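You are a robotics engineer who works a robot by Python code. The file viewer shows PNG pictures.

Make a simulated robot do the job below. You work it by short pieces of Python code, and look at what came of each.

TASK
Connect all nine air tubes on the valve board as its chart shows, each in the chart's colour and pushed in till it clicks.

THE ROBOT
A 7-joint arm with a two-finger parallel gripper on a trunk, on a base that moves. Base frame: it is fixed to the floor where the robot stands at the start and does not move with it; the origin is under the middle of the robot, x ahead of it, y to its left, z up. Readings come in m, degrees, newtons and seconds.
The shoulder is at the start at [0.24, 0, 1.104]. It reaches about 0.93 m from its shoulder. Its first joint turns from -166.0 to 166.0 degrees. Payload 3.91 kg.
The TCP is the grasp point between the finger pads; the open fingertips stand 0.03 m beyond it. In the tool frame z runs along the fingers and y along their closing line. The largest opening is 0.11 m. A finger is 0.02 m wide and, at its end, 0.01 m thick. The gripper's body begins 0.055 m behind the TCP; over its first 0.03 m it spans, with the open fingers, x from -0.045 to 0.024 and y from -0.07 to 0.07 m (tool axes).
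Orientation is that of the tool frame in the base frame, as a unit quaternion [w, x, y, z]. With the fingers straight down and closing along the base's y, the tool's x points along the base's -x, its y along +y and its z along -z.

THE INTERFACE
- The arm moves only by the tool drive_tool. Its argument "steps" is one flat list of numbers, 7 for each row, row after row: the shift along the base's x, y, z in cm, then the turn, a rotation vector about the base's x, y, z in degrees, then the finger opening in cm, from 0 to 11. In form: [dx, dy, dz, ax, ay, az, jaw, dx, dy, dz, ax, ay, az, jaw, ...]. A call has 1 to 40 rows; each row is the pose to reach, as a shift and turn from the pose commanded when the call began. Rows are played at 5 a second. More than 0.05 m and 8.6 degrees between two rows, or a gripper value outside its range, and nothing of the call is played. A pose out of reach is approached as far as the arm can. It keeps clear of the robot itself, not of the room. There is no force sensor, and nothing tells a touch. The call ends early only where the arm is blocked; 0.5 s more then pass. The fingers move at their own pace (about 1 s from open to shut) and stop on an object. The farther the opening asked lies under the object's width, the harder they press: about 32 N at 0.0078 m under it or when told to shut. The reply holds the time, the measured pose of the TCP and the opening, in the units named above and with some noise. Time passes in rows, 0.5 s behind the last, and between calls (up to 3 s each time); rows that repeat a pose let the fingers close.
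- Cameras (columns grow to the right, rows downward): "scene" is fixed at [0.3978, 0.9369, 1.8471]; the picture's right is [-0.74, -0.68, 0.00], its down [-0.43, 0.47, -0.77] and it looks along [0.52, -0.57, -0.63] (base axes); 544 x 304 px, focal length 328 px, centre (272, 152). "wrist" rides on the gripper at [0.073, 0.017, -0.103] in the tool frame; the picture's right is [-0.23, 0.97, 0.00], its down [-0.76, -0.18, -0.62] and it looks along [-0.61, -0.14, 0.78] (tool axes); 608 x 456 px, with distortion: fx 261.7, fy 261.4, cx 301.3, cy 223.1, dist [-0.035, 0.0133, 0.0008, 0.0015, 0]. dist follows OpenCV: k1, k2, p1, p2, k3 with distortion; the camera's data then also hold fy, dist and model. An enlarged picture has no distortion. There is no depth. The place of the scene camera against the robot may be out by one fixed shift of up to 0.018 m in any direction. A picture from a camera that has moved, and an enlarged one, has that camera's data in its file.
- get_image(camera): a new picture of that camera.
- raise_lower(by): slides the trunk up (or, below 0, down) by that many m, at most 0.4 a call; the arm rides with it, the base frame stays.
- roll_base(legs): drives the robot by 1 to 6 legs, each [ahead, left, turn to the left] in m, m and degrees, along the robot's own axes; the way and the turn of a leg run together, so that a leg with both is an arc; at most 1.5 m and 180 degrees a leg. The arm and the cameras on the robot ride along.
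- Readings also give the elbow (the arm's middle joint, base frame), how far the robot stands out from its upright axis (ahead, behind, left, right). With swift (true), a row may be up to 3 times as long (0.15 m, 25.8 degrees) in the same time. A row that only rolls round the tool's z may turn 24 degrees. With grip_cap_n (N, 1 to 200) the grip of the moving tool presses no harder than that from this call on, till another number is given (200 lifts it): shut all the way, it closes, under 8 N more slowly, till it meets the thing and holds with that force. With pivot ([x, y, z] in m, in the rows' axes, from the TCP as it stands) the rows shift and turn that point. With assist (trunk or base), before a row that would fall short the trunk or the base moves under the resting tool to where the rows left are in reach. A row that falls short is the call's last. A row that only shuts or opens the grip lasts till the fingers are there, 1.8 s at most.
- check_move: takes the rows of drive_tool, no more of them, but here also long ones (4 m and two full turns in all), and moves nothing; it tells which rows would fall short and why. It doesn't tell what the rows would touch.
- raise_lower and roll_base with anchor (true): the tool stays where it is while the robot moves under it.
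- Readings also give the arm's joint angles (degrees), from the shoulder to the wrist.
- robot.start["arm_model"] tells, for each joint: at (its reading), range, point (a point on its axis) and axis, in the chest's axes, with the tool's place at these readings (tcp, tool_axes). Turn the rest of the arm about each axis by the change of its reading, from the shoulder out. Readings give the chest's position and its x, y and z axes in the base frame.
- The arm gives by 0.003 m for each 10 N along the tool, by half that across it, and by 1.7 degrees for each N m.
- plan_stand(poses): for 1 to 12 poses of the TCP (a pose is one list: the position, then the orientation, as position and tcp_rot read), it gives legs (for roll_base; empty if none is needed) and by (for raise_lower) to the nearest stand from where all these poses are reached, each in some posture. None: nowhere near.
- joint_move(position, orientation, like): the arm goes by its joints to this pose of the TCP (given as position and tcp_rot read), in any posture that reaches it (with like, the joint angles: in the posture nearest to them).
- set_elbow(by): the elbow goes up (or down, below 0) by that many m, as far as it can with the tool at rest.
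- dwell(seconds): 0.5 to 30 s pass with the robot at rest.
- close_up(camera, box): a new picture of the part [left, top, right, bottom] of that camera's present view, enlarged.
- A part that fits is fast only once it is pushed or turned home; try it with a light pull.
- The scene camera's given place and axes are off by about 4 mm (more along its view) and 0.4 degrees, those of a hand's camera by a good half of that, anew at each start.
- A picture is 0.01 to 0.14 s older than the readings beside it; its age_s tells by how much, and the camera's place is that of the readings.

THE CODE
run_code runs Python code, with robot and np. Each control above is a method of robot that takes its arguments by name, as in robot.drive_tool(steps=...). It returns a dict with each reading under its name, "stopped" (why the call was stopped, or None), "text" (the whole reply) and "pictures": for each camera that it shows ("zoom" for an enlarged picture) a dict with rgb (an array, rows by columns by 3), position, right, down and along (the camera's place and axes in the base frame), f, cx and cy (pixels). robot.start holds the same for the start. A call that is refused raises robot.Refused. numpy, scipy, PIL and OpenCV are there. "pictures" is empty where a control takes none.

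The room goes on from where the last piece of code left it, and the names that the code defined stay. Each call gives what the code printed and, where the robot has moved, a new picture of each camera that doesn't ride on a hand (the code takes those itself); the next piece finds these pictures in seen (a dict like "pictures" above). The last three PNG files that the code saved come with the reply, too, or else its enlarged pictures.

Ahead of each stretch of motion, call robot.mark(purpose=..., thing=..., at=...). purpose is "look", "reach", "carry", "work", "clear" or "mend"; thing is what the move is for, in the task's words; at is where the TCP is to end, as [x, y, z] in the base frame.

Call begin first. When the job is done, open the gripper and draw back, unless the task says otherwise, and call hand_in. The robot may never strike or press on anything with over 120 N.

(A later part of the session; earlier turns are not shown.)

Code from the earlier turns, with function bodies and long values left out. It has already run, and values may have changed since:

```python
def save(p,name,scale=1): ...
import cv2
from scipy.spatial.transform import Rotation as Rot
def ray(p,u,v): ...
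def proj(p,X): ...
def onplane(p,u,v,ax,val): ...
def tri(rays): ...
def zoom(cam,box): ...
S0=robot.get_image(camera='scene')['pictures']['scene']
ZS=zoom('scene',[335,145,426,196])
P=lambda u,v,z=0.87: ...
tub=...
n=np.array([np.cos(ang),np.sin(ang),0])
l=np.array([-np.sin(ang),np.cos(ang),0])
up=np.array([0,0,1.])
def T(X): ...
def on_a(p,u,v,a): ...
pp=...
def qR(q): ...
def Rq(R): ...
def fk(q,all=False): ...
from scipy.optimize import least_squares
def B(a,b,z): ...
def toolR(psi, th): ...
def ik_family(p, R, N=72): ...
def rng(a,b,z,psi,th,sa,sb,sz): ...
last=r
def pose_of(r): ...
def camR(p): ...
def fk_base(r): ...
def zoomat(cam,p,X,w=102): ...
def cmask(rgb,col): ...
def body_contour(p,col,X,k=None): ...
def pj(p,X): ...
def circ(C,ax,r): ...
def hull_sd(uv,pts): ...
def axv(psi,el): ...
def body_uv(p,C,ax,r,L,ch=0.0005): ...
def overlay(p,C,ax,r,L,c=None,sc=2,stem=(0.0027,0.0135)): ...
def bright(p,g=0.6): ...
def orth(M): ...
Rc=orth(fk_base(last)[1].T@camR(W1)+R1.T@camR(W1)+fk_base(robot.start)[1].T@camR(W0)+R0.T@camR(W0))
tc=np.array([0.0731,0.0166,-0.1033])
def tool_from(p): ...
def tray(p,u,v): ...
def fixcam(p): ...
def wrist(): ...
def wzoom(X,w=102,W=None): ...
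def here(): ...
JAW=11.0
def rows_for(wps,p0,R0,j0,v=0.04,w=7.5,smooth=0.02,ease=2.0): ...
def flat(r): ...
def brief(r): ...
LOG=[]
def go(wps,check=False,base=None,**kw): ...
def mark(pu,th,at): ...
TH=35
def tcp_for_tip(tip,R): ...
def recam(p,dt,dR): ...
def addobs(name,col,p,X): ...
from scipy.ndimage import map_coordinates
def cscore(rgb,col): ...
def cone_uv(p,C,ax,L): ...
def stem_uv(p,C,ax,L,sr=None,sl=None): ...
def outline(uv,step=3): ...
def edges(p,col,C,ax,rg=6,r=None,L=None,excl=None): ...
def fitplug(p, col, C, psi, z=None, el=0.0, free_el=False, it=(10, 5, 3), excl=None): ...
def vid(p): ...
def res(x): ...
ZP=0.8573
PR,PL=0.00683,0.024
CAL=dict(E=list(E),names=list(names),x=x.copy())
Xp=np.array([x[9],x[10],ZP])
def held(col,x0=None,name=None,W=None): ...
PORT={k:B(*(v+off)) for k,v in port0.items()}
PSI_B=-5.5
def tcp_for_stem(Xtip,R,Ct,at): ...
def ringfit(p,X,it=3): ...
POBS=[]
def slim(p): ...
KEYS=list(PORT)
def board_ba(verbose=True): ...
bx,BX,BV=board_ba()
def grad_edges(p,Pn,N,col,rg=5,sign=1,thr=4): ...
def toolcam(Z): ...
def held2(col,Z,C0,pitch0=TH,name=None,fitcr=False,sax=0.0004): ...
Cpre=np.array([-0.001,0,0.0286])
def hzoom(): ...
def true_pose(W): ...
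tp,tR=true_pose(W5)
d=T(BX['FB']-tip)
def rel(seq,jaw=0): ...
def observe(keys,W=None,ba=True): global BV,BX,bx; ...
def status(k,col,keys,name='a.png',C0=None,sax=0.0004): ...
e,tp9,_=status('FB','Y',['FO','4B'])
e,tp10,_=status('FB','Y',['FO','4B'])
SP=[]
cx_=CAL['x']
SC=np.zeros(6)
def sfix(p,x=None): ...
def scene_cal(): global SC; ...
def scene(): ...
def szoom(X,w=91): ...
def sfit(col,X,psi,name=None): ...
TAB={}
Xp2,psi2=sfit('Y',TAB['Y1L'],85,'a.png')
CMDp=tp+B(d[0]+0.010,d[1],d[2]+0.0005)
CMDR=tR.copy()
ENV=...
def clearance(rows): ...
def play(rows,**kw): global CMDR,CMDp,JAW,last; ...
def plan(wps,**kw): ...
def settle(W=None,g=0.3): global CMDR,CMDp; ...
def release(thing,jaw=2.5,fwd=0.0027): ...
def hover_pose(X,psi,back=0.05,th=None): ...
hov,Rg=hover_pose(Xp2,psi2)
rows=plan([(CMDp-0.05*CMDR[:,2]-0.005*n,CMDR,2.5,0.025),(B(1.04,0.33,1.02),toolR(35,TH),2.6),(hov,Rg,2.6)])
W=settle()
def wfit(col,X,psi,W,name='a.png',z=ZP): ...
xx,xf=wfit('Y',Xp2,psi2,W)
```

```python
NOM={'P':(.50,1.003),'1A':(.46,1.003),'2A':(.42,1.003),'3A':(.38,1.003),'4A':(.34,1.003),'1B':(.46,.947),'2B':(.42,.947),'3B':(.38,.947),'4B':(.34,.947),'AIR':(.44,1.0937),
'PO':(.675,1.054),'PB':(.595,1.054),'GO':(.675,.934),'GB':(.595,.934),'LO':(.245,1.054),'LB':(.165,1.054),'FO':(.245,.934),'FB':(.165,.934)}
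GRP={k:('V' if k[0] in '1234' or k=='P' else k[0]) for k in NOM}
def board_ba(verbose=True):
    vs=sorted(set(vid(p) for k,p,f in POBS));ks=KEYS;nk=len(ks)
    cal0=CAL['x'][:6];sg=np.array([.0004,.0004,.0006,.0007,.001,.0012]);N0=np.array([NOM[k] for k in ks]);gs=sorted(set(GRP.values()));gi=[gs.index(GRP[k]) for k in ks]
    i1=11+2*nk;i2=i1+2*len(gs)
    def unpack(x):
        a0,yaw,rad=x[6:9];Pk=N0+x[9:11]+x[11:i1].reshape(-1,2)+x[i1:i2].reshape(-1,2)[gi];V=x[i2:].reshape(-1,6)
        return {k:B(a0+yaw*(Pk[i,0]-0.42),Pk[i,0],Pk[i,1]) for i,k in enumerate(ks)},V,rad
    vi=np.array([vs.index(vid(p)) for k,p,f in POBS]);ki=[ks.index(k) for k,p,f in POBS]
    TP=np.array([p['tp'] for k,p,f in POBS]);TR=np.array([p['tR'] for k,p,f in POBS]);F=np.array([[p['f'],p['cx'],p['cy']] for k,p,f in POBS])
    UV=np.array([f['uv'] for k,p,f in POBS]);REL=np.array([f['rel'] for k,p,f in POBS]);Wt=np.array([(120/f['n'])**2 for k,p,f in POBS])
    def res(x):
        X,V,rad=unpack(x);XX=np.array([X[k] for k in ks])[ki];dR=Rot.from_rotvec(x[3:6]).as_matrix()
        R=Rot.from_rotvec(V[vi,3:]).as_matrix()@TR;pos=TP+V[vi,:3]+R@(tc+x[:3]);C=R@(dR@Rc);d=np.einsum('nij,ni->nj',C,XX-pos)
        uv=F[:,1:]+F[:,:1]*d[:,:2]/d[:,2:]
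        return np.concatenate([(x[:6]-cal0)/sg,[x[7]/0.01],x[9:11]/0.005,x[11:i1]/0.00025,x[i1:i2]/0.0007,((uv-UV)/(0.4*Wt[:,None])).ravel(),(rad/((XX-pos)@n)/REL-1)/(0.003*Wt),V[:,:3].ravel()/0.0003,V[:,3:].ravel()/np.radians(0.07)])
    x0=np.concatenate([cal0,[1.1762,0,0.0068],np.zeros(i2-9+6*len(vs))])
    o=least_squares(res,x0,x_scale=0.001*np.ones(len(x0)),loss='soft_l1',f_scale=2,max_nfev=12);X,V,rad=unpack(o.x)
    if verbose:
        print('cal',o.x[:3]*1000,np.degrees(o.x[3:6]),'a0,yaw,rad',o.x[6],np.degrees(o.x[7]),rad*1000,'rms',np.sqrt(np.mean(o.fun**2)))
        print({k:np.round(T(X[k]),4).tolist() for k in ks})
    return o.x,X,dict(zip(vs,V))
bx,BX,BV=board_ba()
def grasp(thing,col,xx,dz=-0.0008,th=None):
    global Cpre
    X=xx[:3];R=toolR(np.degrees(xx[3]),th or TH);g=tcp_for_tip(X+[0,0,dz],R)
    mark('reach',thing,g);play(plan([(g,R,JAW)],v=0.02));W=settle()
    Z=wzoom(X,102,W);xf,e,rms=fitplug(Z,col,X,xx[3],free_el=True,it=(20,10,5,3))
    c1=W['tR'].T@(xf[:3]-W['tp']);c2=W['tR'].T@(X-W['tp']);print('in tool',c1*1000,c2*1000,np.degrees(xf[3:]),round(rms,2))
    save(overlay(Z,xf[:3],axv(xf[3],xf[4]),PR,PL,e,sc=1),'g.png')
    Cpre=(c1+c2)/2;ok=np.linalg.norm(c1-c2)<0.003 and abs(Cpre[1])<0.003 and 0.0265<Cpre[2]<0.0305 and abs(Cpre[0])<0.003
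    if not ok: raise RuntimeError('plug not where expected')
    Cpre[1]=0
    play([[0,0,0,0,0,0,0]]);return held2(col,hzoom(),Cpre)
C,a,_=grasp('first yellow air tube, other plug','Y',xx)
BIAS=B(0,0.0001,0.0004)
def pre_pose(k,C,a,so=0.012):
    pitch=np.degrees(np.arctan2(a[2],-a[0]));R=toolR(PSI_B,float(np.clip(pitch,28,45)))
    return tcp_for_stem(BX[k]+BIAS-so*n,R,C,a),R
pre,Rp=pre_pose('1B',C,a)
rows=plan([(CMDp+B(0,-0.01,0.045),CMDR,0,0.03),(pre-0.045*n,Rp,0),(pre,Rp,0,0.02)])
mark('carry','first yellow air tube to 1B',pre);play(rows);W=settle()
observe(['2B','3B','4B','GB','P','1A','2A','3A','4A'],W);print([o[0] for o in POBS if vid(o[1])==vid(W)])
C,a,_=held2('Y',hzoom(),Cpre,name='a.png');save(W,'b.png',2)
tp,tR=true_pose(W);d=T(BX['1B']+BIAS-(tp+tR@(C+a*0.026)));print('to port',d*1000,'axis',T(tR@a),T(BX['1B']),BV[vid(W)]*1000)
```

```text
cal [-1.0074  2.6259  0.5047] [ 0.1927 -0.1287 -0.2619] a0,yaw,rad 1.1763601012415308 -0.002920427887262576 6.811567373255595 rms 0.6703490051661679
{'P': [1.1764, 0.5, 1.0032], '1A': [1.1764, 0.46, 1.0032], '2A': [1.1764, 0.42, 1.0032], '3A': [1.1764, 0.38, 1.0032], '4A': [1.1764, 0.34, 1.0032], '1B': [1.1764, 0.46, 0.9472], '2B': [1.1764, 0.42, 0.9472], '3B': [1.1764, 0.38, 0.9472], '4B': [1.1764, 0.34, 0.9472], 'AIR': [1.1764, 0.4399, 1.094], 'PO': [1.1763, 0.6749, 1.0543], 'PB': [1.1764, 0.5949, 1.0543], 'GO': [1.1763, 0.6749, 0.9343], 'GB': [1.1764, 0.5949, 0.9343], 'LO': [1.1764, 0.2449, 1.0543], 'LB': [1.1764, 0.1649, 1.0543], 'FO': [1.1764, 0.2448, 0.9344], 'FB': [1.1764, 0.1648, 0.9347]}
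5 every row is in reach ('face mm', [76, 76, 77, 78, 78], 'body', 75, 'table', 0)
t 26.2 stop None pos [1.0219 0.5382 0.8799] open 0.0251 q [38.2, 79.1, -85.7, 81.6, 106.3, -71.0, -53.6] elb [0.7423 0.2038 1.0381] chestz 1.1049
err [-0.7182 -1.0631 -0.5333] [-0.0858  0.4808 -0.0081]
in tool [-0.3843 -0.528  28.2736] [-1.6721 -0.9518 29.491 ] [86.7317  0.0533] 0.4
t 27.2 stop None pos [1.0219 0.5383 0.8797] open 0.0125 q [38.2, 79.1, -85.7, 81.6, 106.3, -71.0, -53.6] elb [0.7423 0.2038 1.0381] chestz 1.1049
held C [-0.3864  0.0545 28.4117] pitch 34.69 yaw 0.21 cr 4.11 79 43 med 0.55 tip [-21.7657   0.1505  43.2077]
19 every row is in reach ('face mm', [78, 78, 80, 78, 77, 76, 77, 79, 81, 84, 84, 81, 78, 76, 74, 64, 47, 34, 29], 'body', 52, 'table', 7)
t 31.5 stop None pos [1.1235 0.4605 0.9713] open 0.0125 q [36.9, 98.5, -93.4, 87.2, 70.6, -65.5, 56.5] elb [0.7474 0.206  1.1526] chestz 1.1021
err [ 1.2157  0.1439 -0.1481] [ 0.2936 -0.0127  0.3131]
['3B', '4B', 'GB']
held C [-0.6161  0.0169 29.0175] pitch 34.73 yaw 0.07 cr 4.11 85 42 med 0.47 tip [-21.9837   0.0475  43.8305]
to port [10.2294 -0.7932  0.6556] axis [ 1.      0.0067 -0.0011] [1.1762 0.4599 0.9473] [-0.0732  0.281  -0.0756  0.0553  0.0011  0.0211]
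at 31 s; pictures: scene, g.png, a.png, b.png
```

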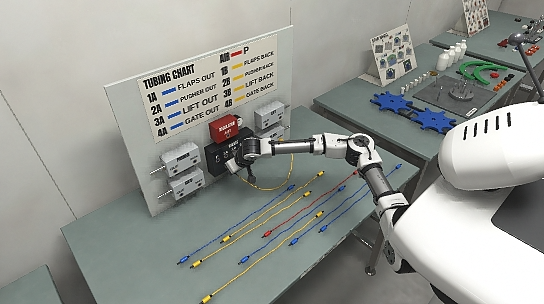

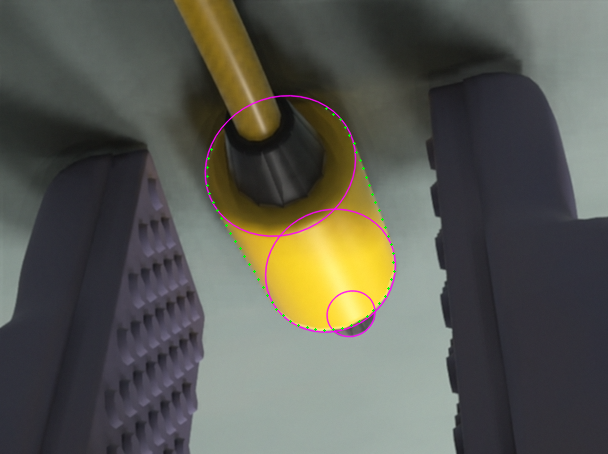

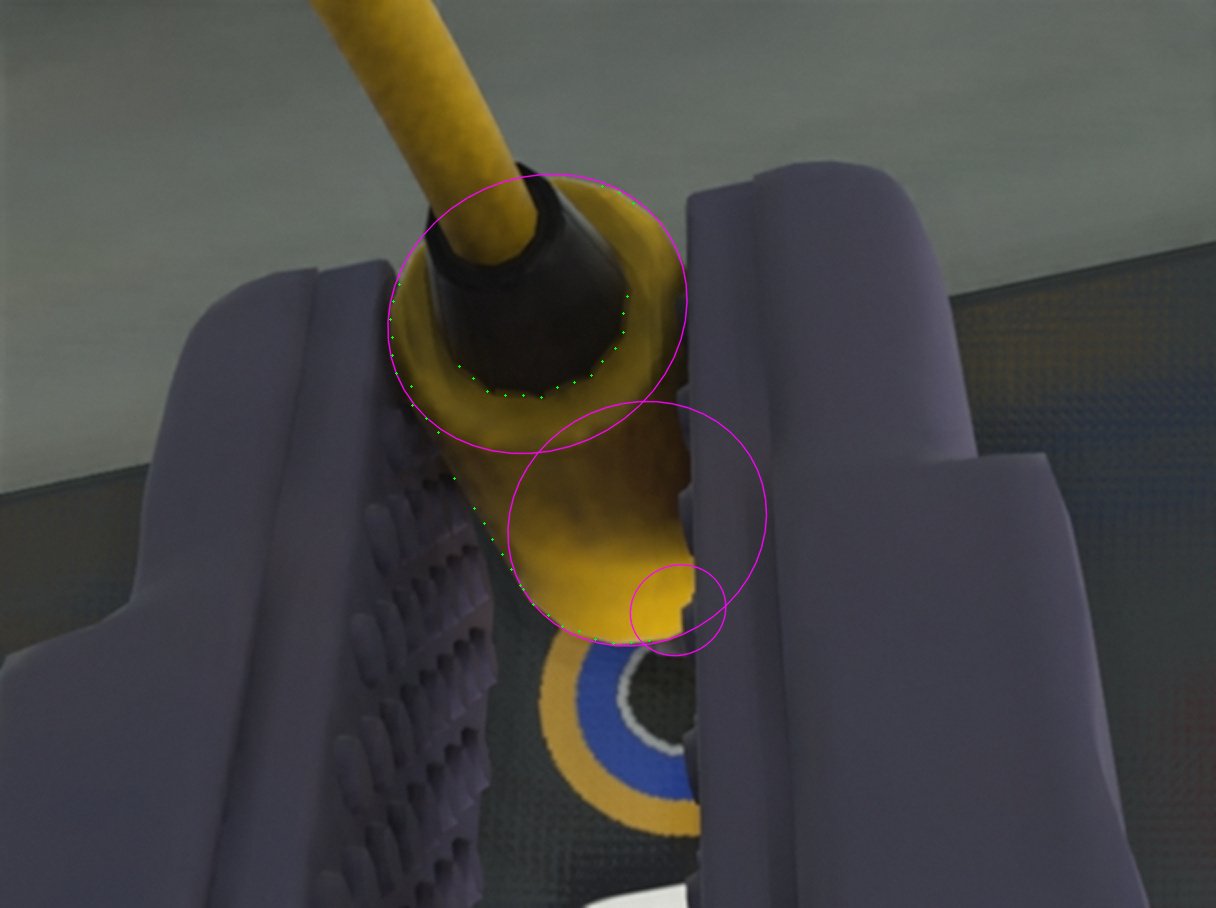

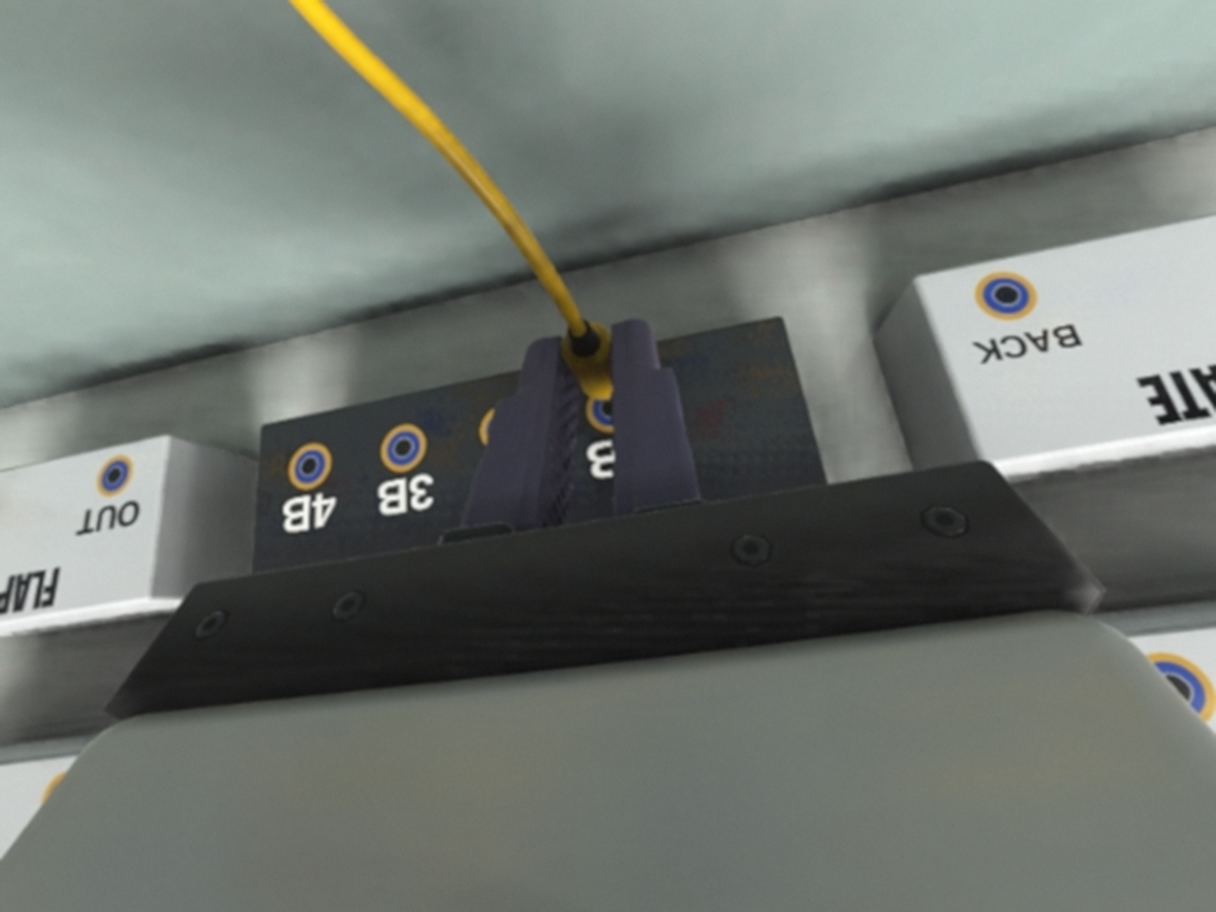

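```python
def ring_partial(Z,k,W):
    q=dict(Z);q['tp'],q['tR']=true_pose(W);q=recam(q,bx[:3],Rot.from_rotvec(bx[3:6]).as_matrix())
    img=cv2.GaussianBlur(Z['rgb'].astype(float),(0,0),0.8);S=(img[...,0]-img[...,2])/(img.sum(2)+30)
    X=BX[k];rs=np.arange(0.005,0.0086,0.00005);pts=[]
    for t in np.linspace(0,2*np.pi,180,endpoint=False):
        Q=X+np.outer(rs*np.cos(t),l)+np.outer(rs*np.sin(t),up);uv=pj(q,Q)-0.5
        v=map_coordinates(S,uv.T[::-1],order=1)
        if v[:8].mean()>-0.17 or v[-8:].mean()<0.17: continue
        dd=map_coordinates(img[...,0]-img[...,2],uv.T[::-1],order=1);lo,hi=dd[:8].mean(),dd[-8:].mean()
        r_=rs[-1]-(np.clip((dd-lo)/(hi-lo),0,1).sum()-0.5)*0.00005;pts.append([r_*np.cos(t),r_*np.sin(t)])
    if len(pts)<15: return None
    pts=np.array(pts);o=least_squares(lambda y:(np.linalg.norm(pts-y,axis=1)-bx[8])*1000,[0,0],loss='soft_l1',f_scale=0.03,x_scale=0.001)
    return o.x*1000,len(pts),np.median(np.abs(o.fun))
print(ring_partial(hzoom(),'1B',W))
USED={'FB'}
def vis(W,k0):
    out=[]
    for k in KEYS:
        if k in USED or k==k0: continue
        u,v=proj(W,BX[k])
        if 20<u<590 and 20<v<262-0.11*(u-220) and not(235<u<355 and v>150): out.append(k)
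    return out
def state(k,col,name=None):
    W=wrist();observe(vis(W,k)[:4],W);Z=hzoom();C,a,_=held2(col,Z,Cpre,name=name)
    tp,tR=true_pose(W);e=T(tp+tR@(C+a*0.026)-BX[k]);ax=T(tR@a)
    print('  tip-port',e*1000,'axis deg',np.degrees(ax[1:]),'give',T(tp-CMDp)*1000,'rot',T(Rot.from_matrix(tR@CMDR.T).as_rotvec(degrees=True)));return e,ax,Z,W
def insert(k,col,thing):
    e,ax,Z,W=state(k,col);rp=ring_partial(Z,k,W);print('ring',rp)
    if rp is not None and np.abs(rp[0]).max()>0.8: raise RuntimeError('ring off')
    d=T(BIAS)-e
    if np.abs(d[1:]).max()>0.004 or np.abs(ax[1:]).max()>0.07 or d[0]<0.005: raise RuntimeError('not lined up')
    mark('work','push '+thing+' in till it clicks',CMDp+B(d[0]+0.013,d[1],d[2]))
    play(rel([(d[0]*0.4,d[1],d[2]),(d[0]-0.002,d[1],d[2]),(d[0]+0.002,d[1],d[2]),(d[0]+0.006,d[1],d[2])]))
    e,ax2,Z,W=state(k,col,'a.png')
    if e[0]<0.0025 or np.abs(e[1:]).max()>0.0016: raise RuntimeError('did not enter')
    press(k,col,thing,0.0145)
def press(k,col,thing,dist):
    play(rel([(dist*f,0,0) for f in (0.35,0.7,1.0)]))
    e,ax2,Z,W=state(k,col,'a.png')
    if e[0]<0.0122: raise RuntimeError('not home')
    pull(k,col,thing,W)
def pull(k,col,thing,W):
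    give=T(true_pose(W)[0]-CMDp)[0];back=-give+0.003
    mark('work','light pull on '+thing,CMDp+give*n)
    play(rel([(-back*0.55,0,0),(-back,0,0)]))
    e,ax2,Z,W=state(k,col,'a.png')
    if e[0]<0.0118: raise RuntimeError('came loose')
    USED.add(k);print('OK',k)
insert('1B','Y','first yellow air tube at 1B')
```

```text
(array([-0.3603, -0.1768]), 62, np.float64(0.013444175329835328))
held C [-0.6217  0.0152 29.0294] pitch 34.72 yaw 0.07 cr 4.11 88 42 med 0.43 tip [-21.9919   0.0448  43.8387]
  tip-port [-10.3608   0.9807  -0.1966] axis deg [ 0.3777 -0.0504] give [ 0.6651  0.3447 -0.1253] rot [0.2066 0.0113 0.2183]
ring (array([-0.2767, -0.1869]), 62, np.float64(0.014728515986574525))
t 32.6 stop None pos [1.1373 0.4596 0.9712] open 0.0125 q [35.1, 97.8, -93.2, 83.1, 71.0, -65.3, 54.2] elb [0.753  0.2182 1.1514] chestz 1.1022
held C [-0.6428 -0.0062 29.0079] pitch 34.26 yaw -0.06 cr 4.11 78 42 med 0.59 tip [-22.1324  -0.0348  43.6433]
  tip-port [ 4.0457 -0.1089  0.6197] axis deg [0.0601 0.339 ] give [-1.2406  0.4077 -0.0839] rot [0.1775 0.0857 0.0311]
t 33.6 stop None pos [1.1479 0.4597 0.973 ] open 0.0125 q [33.6, 97.3, -93.0, 79.8, 71.7, -65.6, 52.1] elb [0.76   0.2248 1.1461] chestz 1.1015
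held C [-0.5098  0.0808 28.7397] pitch 34.18 yaw 0.07 cr 4.11 86 43 med 0.63 tip [-22.0201   0.1131  43.3447]
  tip-port [13.5462 -0.0599  0.4749] axis deg [ 0.0833 -0.0788] give [-5.7591  0.4095  0.0843] rot [ 0.0027  0.5848 -0.0808]
t 34.3 stop None pos [1.1478 0.4601 0.9714] open 0.0125 q [34.3, 97.5, -93.7, 81.3, 70.6, -64.4, 53.6] elb [0.7548 0.2199 1.1505] chestz 1.1051
held C [-0.5487  0.0545 28.8419] pitch 34.13 yaw 0.06 cr 4.11 83 42 med 0.57 tip [-22.07     0.0806  43.4309]
  tip-port [13.6957 -0.1419  0.5009] axis deg [0.0986 0.9274] give [ 2.7491  0.399  -0.6387] rot [-0.013  -0.3788 -0.0521]
OK 1B
at 34 s; pictures: scene, a.png
```

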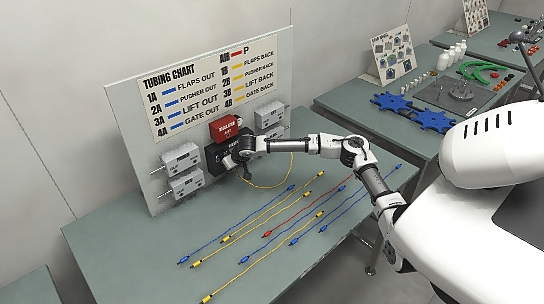

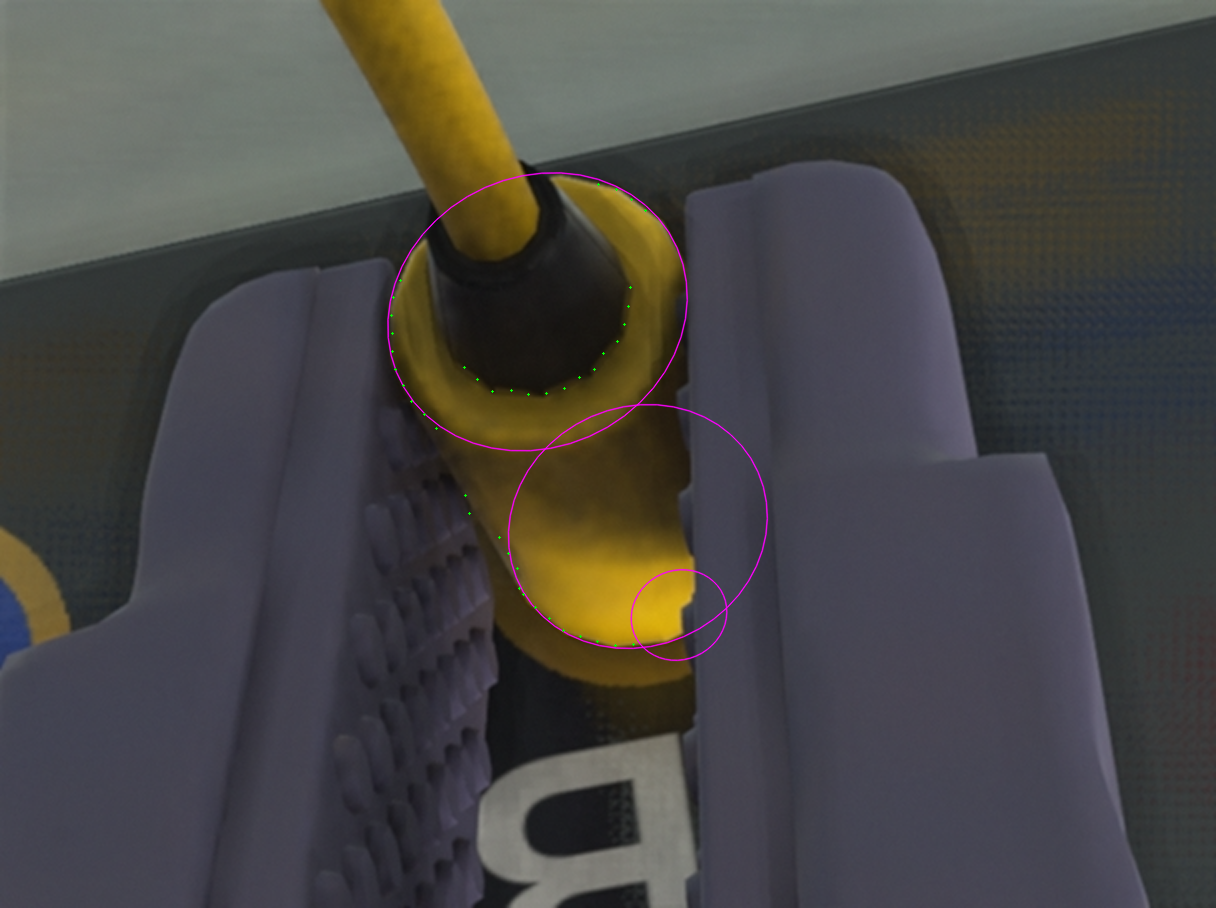

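```python
def depart(thing,via,X,psi,jaw=2.6,what='',back=0.045):
    hov,Rg=hover_pose(X,psi,back)
    release(thing)
    wps=[(CMDp-0.05*CMDR[:,2]-0.005*n,CMDR,2.5,0.025)]+[(B(*v[:3]),toolR(v[3],TH),jaw) for v in via]+[(hov,Rg,jaw)]
    rows=plan(wps);mark('reach',what,hov);play(rows);return settle()
X3,psi3=sfit('Y',TAB['Y2R'],-95)
W=depart('first yellow air tube in 1B',[(1.02,0.33,1.02,-45)],X3,psi3,what='second yellow air tube, right plug')
xx,xf=wfit('Y',X3,psi3,W);save(W,'b.png',1)
def overview(name='c.png'): save(zoom('scene',[150,105,420,290]),name,2)
overview()
```

```text
scene plug [0.9508 0.1342 0.8573] -95.20683553449241 25 0.46
t 35.1 stop None pos [1.1477 0.4604 0.9709] open 0.0244 q [34.1, 97.4, -93.5, 80.9, 71.0, -64.6, 53.2] elb [0.7577 0.2206 1.1519] chestz 1.1053
17 every row is in reach ('face mm', [7, 18, 33, 47, 61, 76, 91, 106, 117, 121, 124, 128, 133, 139, 146, 151, 153], 'body', 31, 'table', 38)
t 39.0 stop None pos [0.9509 0.1768 0.9201] open 0.0257 q [59.4, 100.7, -101.5, 99.7, 71.6, -99.2, 129.0] elb [0.6507 0.1032 1.1623] chestz 1.1017
err [-0.0625 -0.0565  1.691 ] [-0.0404 -0.1366 -0.0741]
plug [0.9508 0.1319 0.8573] -95.41 121 0.78 | free [0.951  0.134  0.8586] [-95.5222  -0.0159] 0.27
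at 39 s; pictures: scene, a.png, b.png, c.png
```

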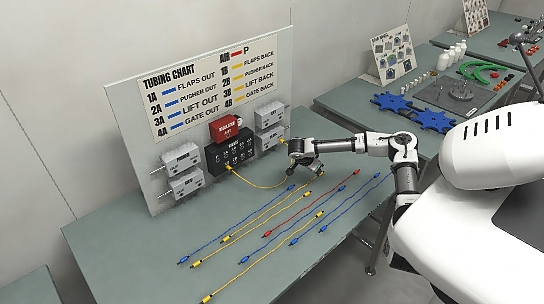

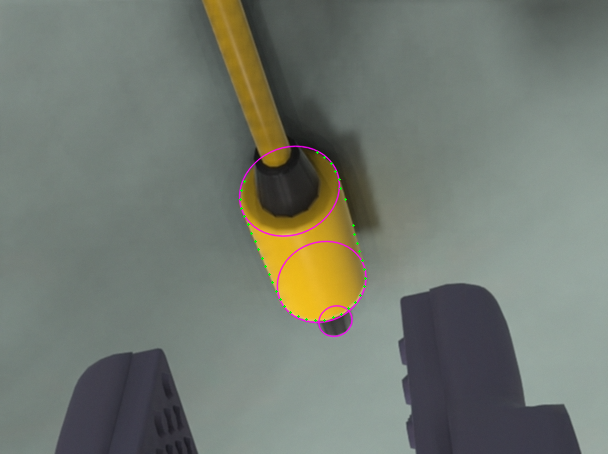

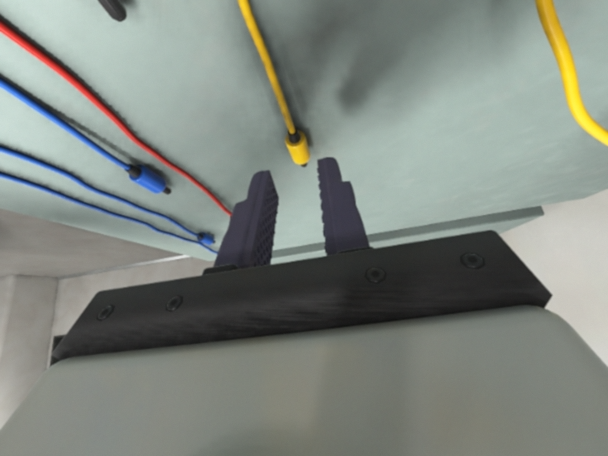

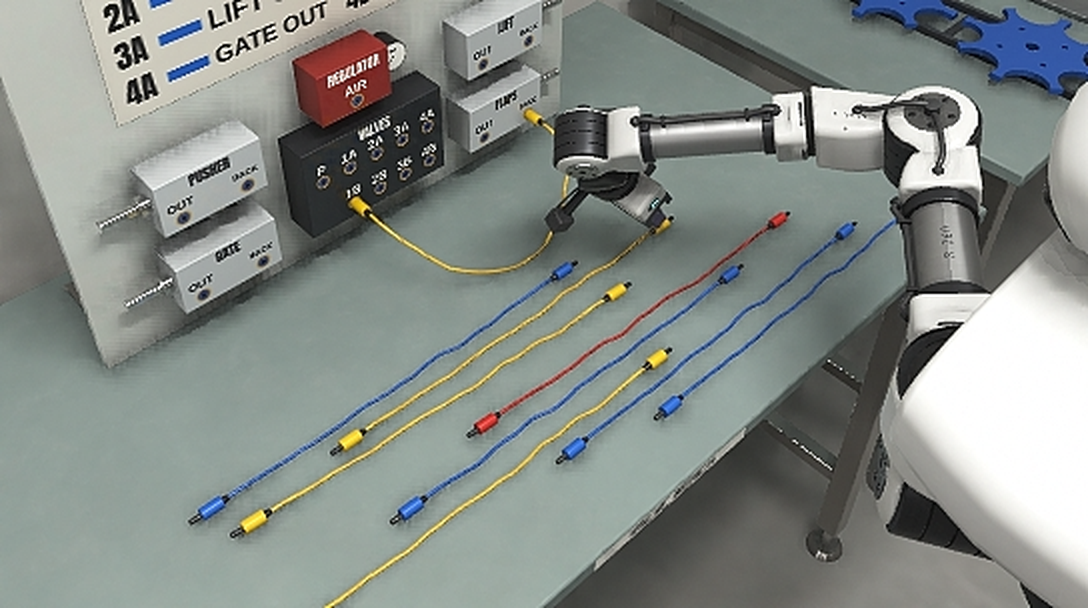

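```python
def mix(xx,xf):
    x=xx.copy();x[:2]=(xx[:2]+xf[:2])/2;x[3]=(xx[3]+xf[3])/2;x[2]=xx[2]+0.25*(xf[2]-xx[2]);return x
def carry(k,col,thing,C,a,via=(),lift=0.05,app=(0.045,0,0.0)):
    pre,Rp=pre_pose(k,C,a)
    wps=[(CMDp-0.01*CMDR[:,2]+lift*up,CMDR,0,0.03)]+[(B(*v[:3]),toolR(v[3],TH),0) for v in via]+[(pre+B(-app[0],app[1],app[2]),Rp,0),(pre,Rp,0,0.02)]
    rows=plan(wps);mark('carry',thing+' to '+NAME[k],pre);play(rows);W=settle();save(W,'b.png',1);return W
NAME={k:k for k in KEYS};NAME.update(PO='PUSHER OUT',PB='PUSHER BACK',GO='GATE OUT',GB='GATE BACK',LO='LIFT OUT',LB='LIFT BACK',FO='FLAPS OUT',FB='FLAPS BACK')
C,a,_=grasp('second yellow air tube, right plug','Y',mix(xx,xf))
W=carry('4B','Y','second yellow air tube',C,a,lift=0.07,app=(0.045,0,0.012))
e,ax,Z,W=state('4B','Y','a.png');overview()
```

```text
5 every row is in reach ('face mm', [154, 153, 153, 153, 153], 'body', 153, 'table', 0)
t 40.5 stop None pos [0.9537 0.1515 0.881 ] open 0.0257 q [60.5, 98.2, -105.1, 97.6, 68.2, -95.1, 127.8] elb [0.6479 0.0958 1.1438] chestz 1.1012
err [ 1.5171  0.5864 -0.0918] [-0.117  -0.1107  0.1653]
in tool [-1.1469 -0.9834 29.5862] [-0.9345 -1.6189 29.6018] [-95.7502  -0.0785] 0.48
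t 41.2 stop None pos [0.9536 0.1515 0.8809] open 0.0125 q [60.5, 98.2, -105.1, 97.7, 68.1, -95.1, 127.8] elb [0.6483 0.0975 1.1439] chestz 1.1012
held C [-1.2662  0.0552 29.6213] pitch 35.09 yaw -0.26 cr 4.10 89 41 med 0.50 tip [-22.5407  -0.0619  44.5672]
19 every row is in reach ('face mm', [153, 153, 152, 149, 142, 135, 129, 125, 121, 118, 114, 104, 96, 88, 80, 67, 49, 35, 30], 'body', 54, 'table', 8)
t 45.5 stop None pos [1.1202 0.3409 0.9728] open 0.0126 q [49.5, 98.8, -94.0, 88.3, 74.7, -59.9, 45.9] elb [0.6998 0.146  1.1568] chestz 1.1037
err [ 0.7829  0.2649 -0.4408] [ 0.0031  0.0597 -0.0519]
held C [-1.3671 -0.062  29.9705] pitch 34.91 yaw -0.58 cr 4.10 76 41 med 0.57 tip [-22.6867  -0.3236  44.8502]
  tip-port [-11.118    0.3881  -0.3051] axis deg [-0.6292  0.1161] give [ 0.3726  0.4209 -0.3642] rot [ 0.0018  0.0424 -0.0371]
at 45 s; pictures: scene, b.png, a.png, c.png
```

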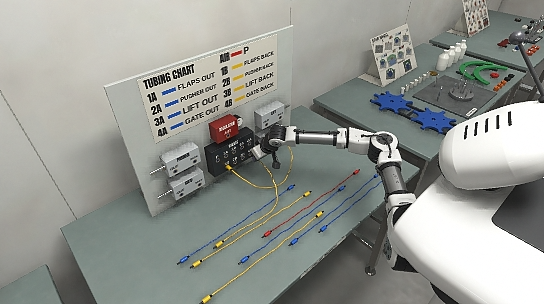

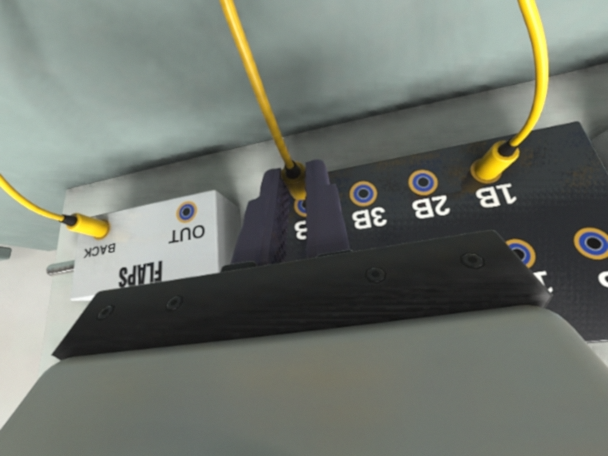

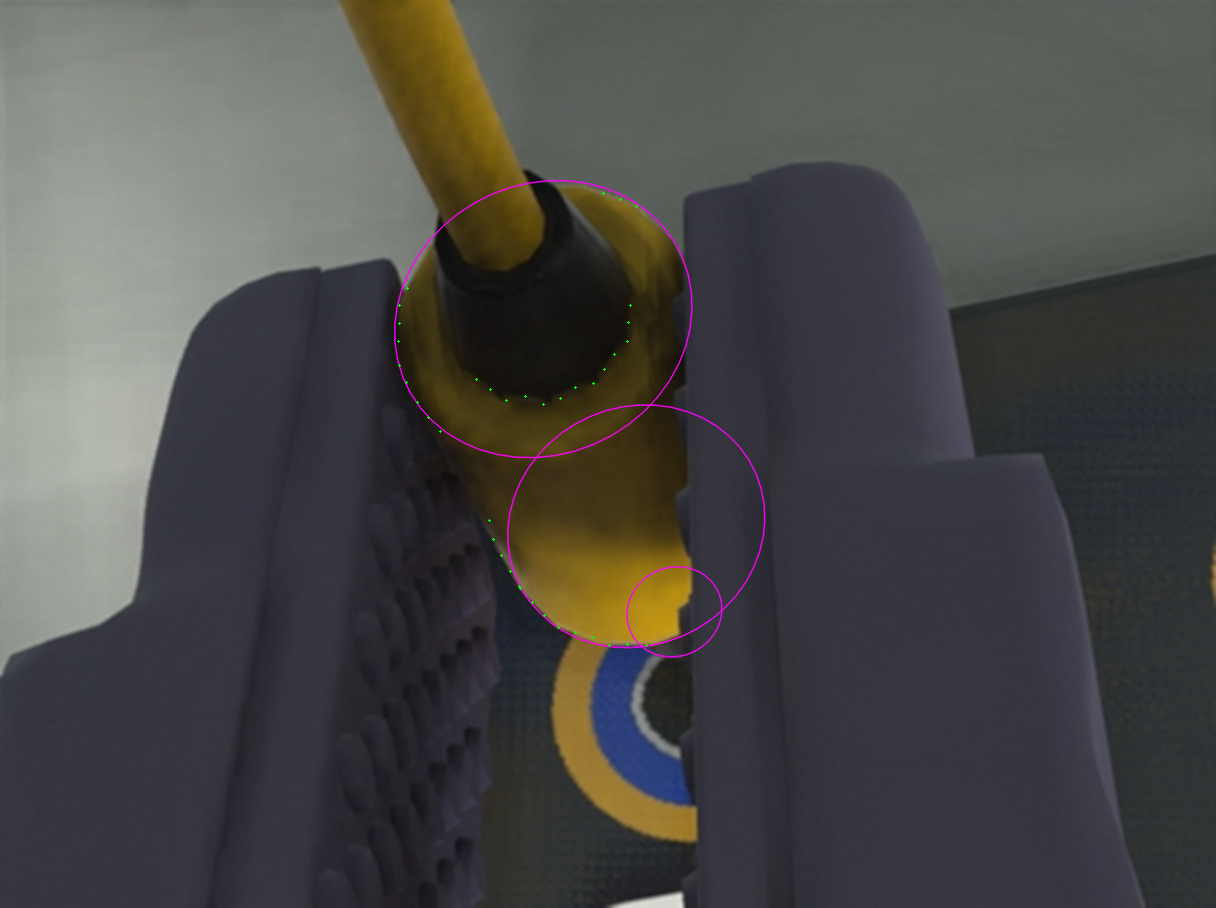

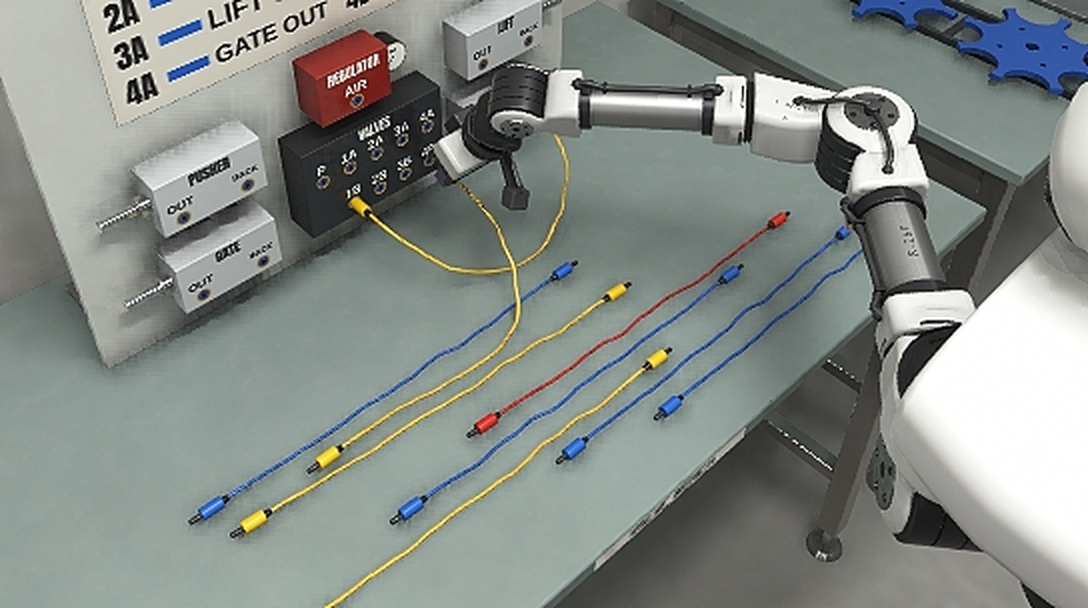

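```python
insert('4B','Y','second yellow air tube at 4B')
def ov2(u,v,z=ZP):
    return onplane(OV,u/2,v/2,2,z)
def overview(name='c.png',box=[150,105,420,290]):
    global OV
    OV=sfix(zoom('scene',box));save(OV,name,2)
overview()
X4,psi4=sfit('Y',ov2(328,457),85,'b.png')
```

```text
held C [-1.4051 -0.0703 30.0485] pitch 34.81 yaw -0.60 cr 4.10 77 41 med 0.66 tip [-22.7518  -0.3443  44.8892]
  tip-port [-11.0458   0.3138  -0.3246] axis deg [-0.6562  0.2209] give [ 0.3973  0.4251 -0.4157] rot [ 0.0013  0.0425 -0.0367]
ring (array([-0.1286, -0.0237]), 60, np.float64(0.01712958278727054))
t 46.6 stop None pos [1.1355 0.3404 0.9729] open 0.0122 q [47.2, 98.1, -93.7, 84.0, 75.4, -60.1, 43.5] elb [0.7088 0.1562 1.1552] chestz 1.1038
held C [-1.3562  0.0521 29.9185] pitch 34.79 yaw -0.39 cr 4.10 68 41 med 0.54 tip [-22.7083  -0.1253  44.7528]
  tip-port [ 4.2405 -0.1398  0.5549] axis deg [-0.742  0.115] give [-1.244  0.107 -0.228] rot [ 0.0209  0.1665 -0.3355]
t 47.5 stop None pos [1.1458 0.3391 0.9729] open 0.0123 q [45.4, 97.6, -93.4, 80.6, 76.5, -60.7, 41.2] elb [0.7165 0.1637 1.1489] chestz 1.1034
held C [-1.2989  0.1269 29.7582] pitch 34.11 yaw 0.10 cr 4.10 77 42 med 0.64 tip [-22.8246   0.1732  44.3404]
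  tip-port [13.4079  0.0557  0.8514] axis deg [-0.1582 -0.0198] give [-6.1556 -0.1077  0.3045] rot [ 0.0115  0.9762 -0.2448]
t 48.2 stop None pos [1.1453 0.3397 0.9715] open 0.0123 q [46.3, 97.5, -93.4, 82.4, 74.7, -60.0, 42.9] elb [0.7117 0.1595 1.1514] chestz 1.1025
held C [-1.3358  0.1853 29.8796] pitch 34.52 yaw 0.28 cr 4.10 77 41 med 0.84 tip [-22.7588   0.3146  44.6119]
  tip-port [13.6102  0.1751  0.8389] axis deg [-0.0756  0.8512] give [ 2.5946 -0.0197 -0.4349] rot [-0.0501 -0.2959 -0.3455]
OK 4B
scene plug [0.9488 0.6715 0.8573] 83.27064087856509 38 0.5
at 48 s; pictures: scene, a.png, c.png, b.png
```

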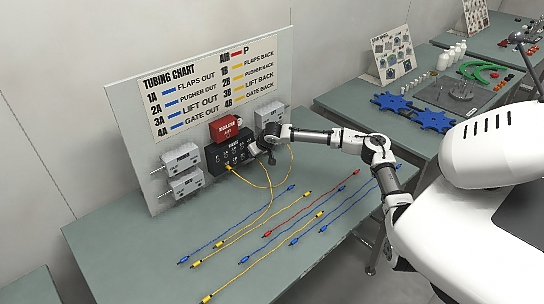

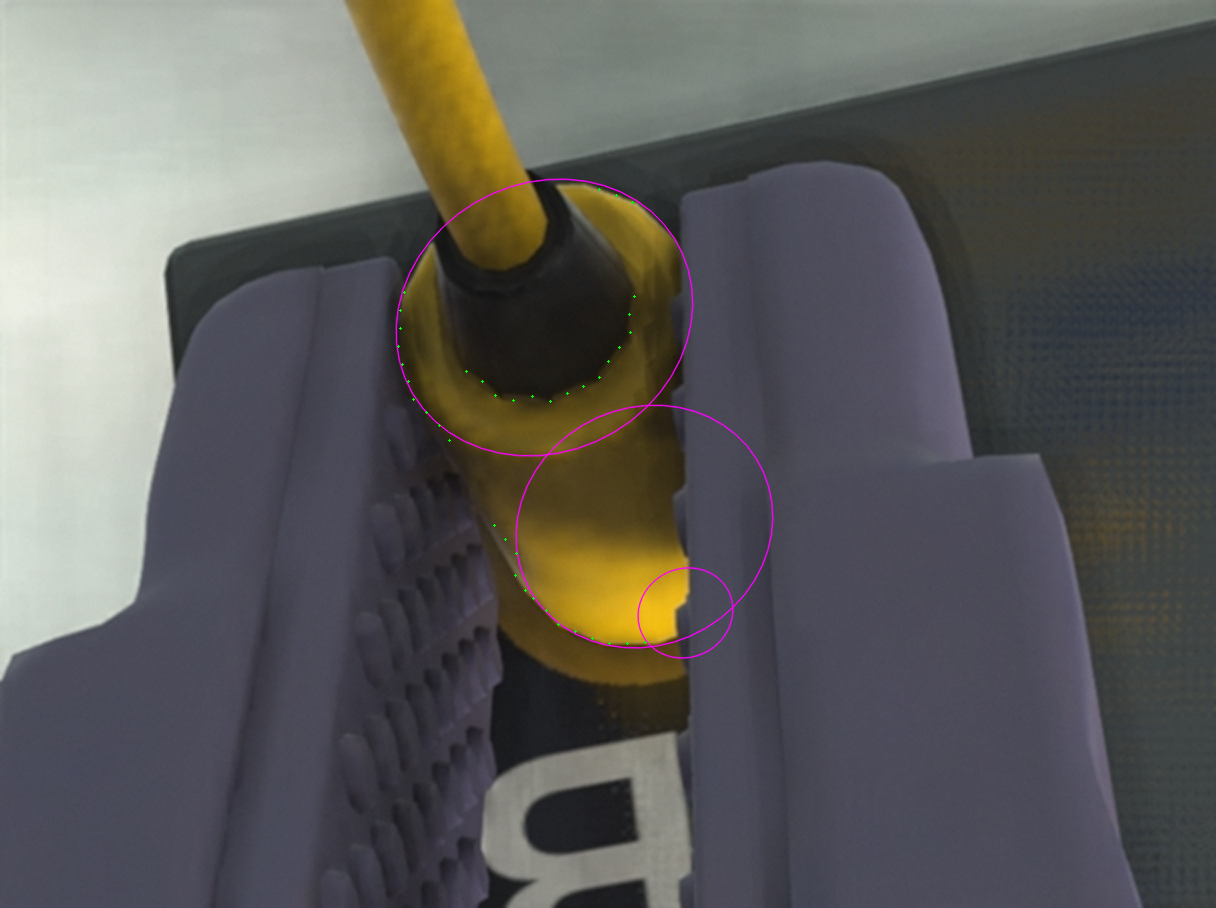

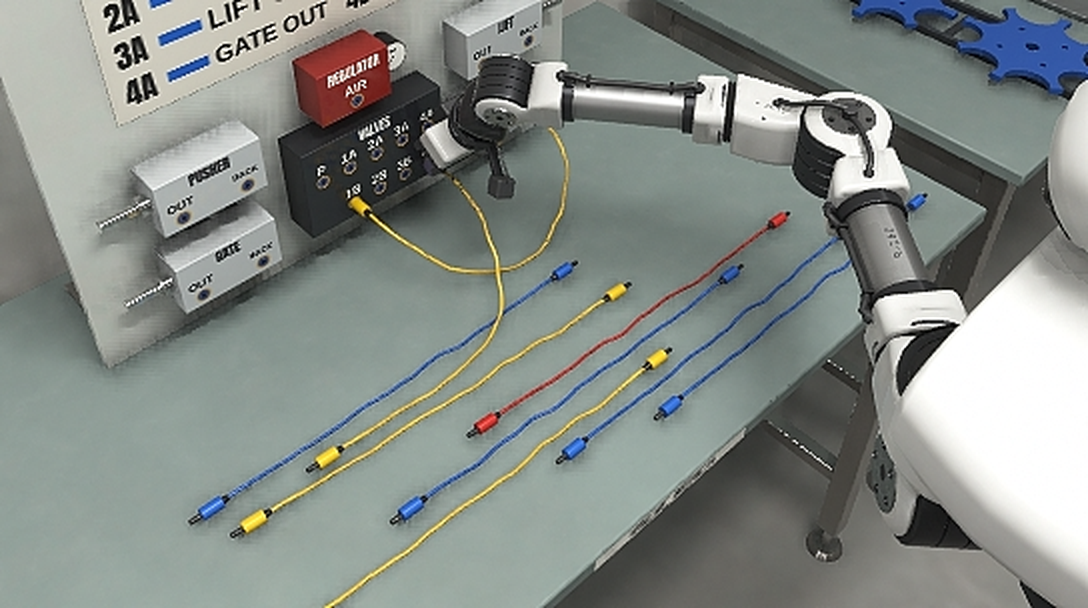

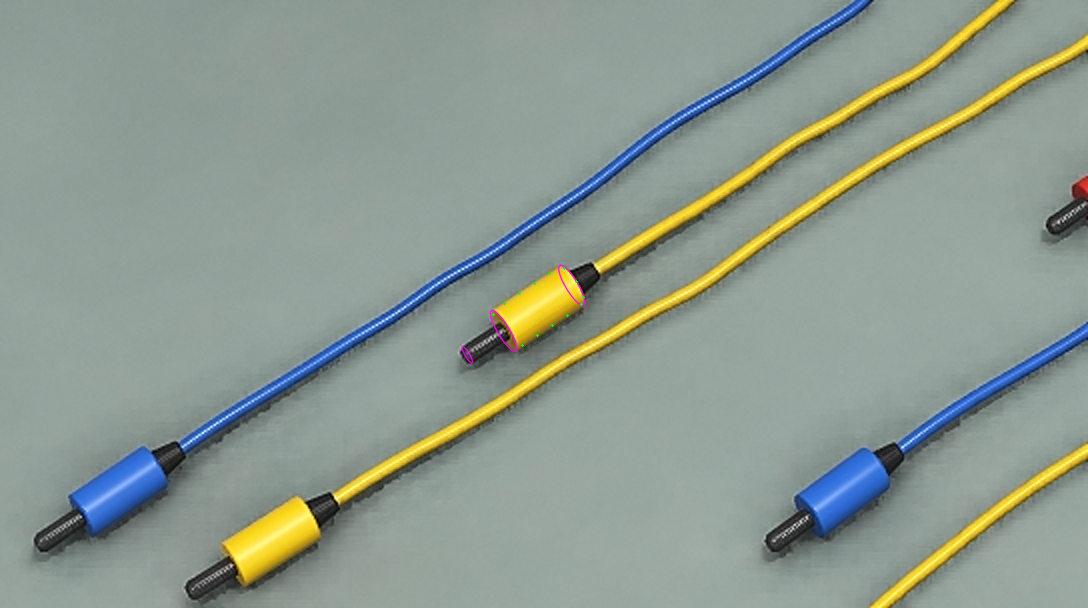

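```python
W=depart('second yellow air tube in 4B',[(1.0,0.46,1.02,40)],X4,psi4,jaw=1.95,what='second yellow air tube, other plug',back=0.04)
xx,xf=wfit('Y',X4,psi4,W)
def topview(W,X,psi,name='b.png',z=0.8525,half=0.05,w=220,jaw=None):
    Z=wzoom(X,w,W);f=axv(np.radians(psi),0);s_=np.cross(up,f);g=np.arange(-half,half,0.00015)
    S_,F_=np.meshgrid(-g,-g);Q=np.array([X[0],X[1],z])+S_.ravel()[:,None]*s_+F_.ravel()[:,None]*f;uv=pj(Z,Q)-0.5
    im=cv2.remap(Z['rgb'],uv[:,0].reshape(S_.shape).astype(np.float32),uv[:,1].reshape(S_.shape).astype(np.float32),cv2.INTER_LINEAR)
    px=lambda s,f_:(int((half-s)/0.00015),int((half-f_)/0.00015));j=(jaw or JAW)/200
    for sg in(-1,1): cv2.rectangle(im,px(sg*j,-0.013),px(sg*(j+0.01),0.002),(255,0,255),1)
    for t in np.arange(-0.04,0.041,0.01): cv2.line(im,px(t,-0.02),px(t,-0.022),(255,255,255),1)
    save(im,name)
topview(W,mix(xx,xf)[:3],np.degrees(xx[3]))
```

```text
t 49.1 stop None pos [1.1451 0.3416 0.9707] open 0.0251 q [46.2, 97.3, -93.2, 82.1, 75.1, -60.0, 42.3] elb [0.7132 0.1588 1.1486] chestz 1.104
16 every row is in reach ('face mm', [9, 21, 36, 52, 68, 84, 101, 118, 128, 133, 136, 139, 144, 149, 154, 156], 'body', 33, 'table', 34)
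t 52.7 stop None pos [0.947  0.6329 0.9138] open 0.0199 q [36.2, 83.9, -88.1, 99.5, 100.7, -61.8, -29.3] elb [0.7486 0.2109 1.0687] chestz 1.1046
err [-1.1998  0.5763 -0.6024] [-0.0709  0.0523 -0.1003]
plug [0.9485 0.6705 0.8573] 83.06 134 0.37 | free [0.9485 0.6708 0.857 ] [83.1767  0.5596] 0.35
at 53 s; pictures: scene, a.png, b.png
```

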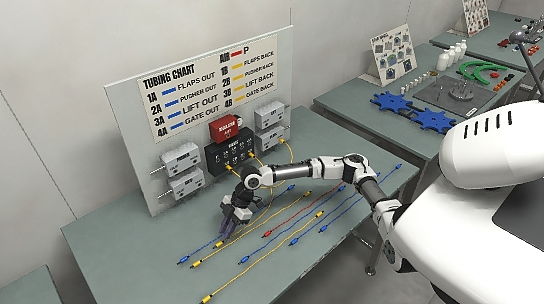

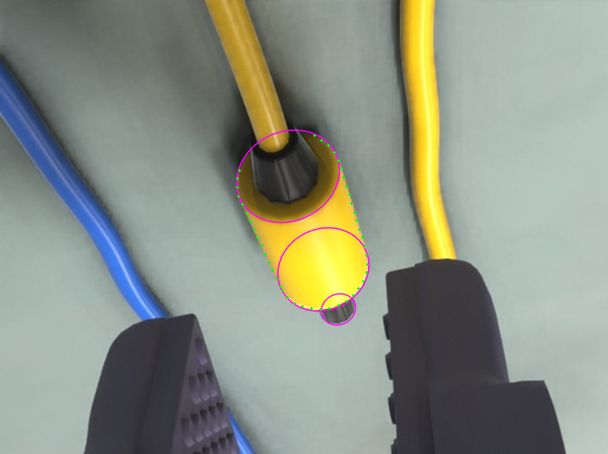

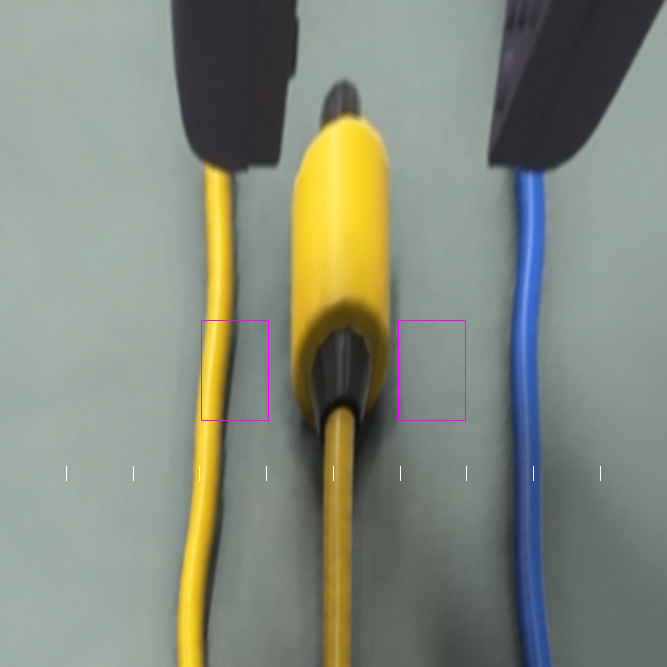

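```python
def grasp(thing,col,xx,dz=-0.0008,th=None,side=0.0,close=True):
    global Cpre
    X=xx[:3];R=toolR(np.degrees(xx[3]),th or TH);g=tcp_for_tip(X+[0,0,dz],R)+side*R[:,1]
    mark('reach',thing,g);play(plan([(g,R,JAW)],v=0.02));W=settle(g=0.15)
    Z=wzoom(X,102,W);xf,e,rms=fitplug(Z,col,X,xx[3],free_el=True,it=(20,10,5,3))
    c1=W['tR'].T@(xf[:3]-W['tp']);c2=W['tR'].T@(X-W['tp']);print('in tool',c1*1000,c2*1000,np.degrees(xf[3:]),round(rms,2))
    save(overlay(Z,xf[:3],axv(xf[3],xf[4]),PR,PL,e,sc=1),'g.png')
    Cpre=(c1+c2)/2 if rms<0.7 else c2;h=-(np.sin(np.radians(TH))*Cpre[0]+np.cos(np.radians(TH))*(Cpre[2]-0.03));print('plug axis over tip centre mm',h*1000)
    ok=np.linalg.norm(c1-c2)<0.004 and abs(Cpre[1])<0.004 and -0.001<h<0.0035 and abs(Cpre[0])<0.003
    Cpre[1]=0
    if not ok: raise RuntimeError('plug not where expected')
    play([[0,0,0,0,0,0,0]]);return held2(col,hzoom(),Cpre)
C,a,_=grasp('second yellow air tube, other plug','Y',mix(xx,xf),side=-0.0022)
assert last['opening']<0.0135
W=carry('GB','Y','second yellow air tube',C,a,lift=0.06,app=(0.045,0,0.005))
e,ax,Z,W=state('GB','Y','a.png');overview()
```

```text
5 every row is in reach ('face mm', [156, 156, 155, 154, 154], 'body', 153, 'table', 0)
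t 54.0 stop None pos [0.9498 0.6525 0.8826] open 0.02 q [33.2, 82.5, -90.7, 97.2, 98.8, -58.9, -29.0] elb [0.7587 0.2277 1.0534] chestz 1.1016
err [ 0.256  -0.8375  2.635 ] [-0.0268  0.0212 -0.0434]
in tool [-0.273   1.7286 31.7768] [ 0.3574  2.4816 31.9796] [83.08    0.4463] 0.79
plug axis over tip centre mm -1.8266214601513717
Traceback (most recent call last):
  File "code39", line 14, in <module>
    C,a,_=grasp('second yellow air tube, other plug','Y',mix(xx,xf),side=-0.0022)
          ~~~~~^^^^^^^^^^^^^^^^^^^^^^^^^^^^^^^^^^^^^^^^^^^^^^^^^^^^^^^^^^^^^^^^^^
  File "code39", line 12, in grasp
    if not ok: raise RuntimeError('plug not where expected')
               ^^^^^^^^^^^^^^^^^^^^^^^^^^^^^^^^^^^^^^^^^^^^^
RuntimeError: plug not where expected
at 54 s; pictures: scene, g.png
```

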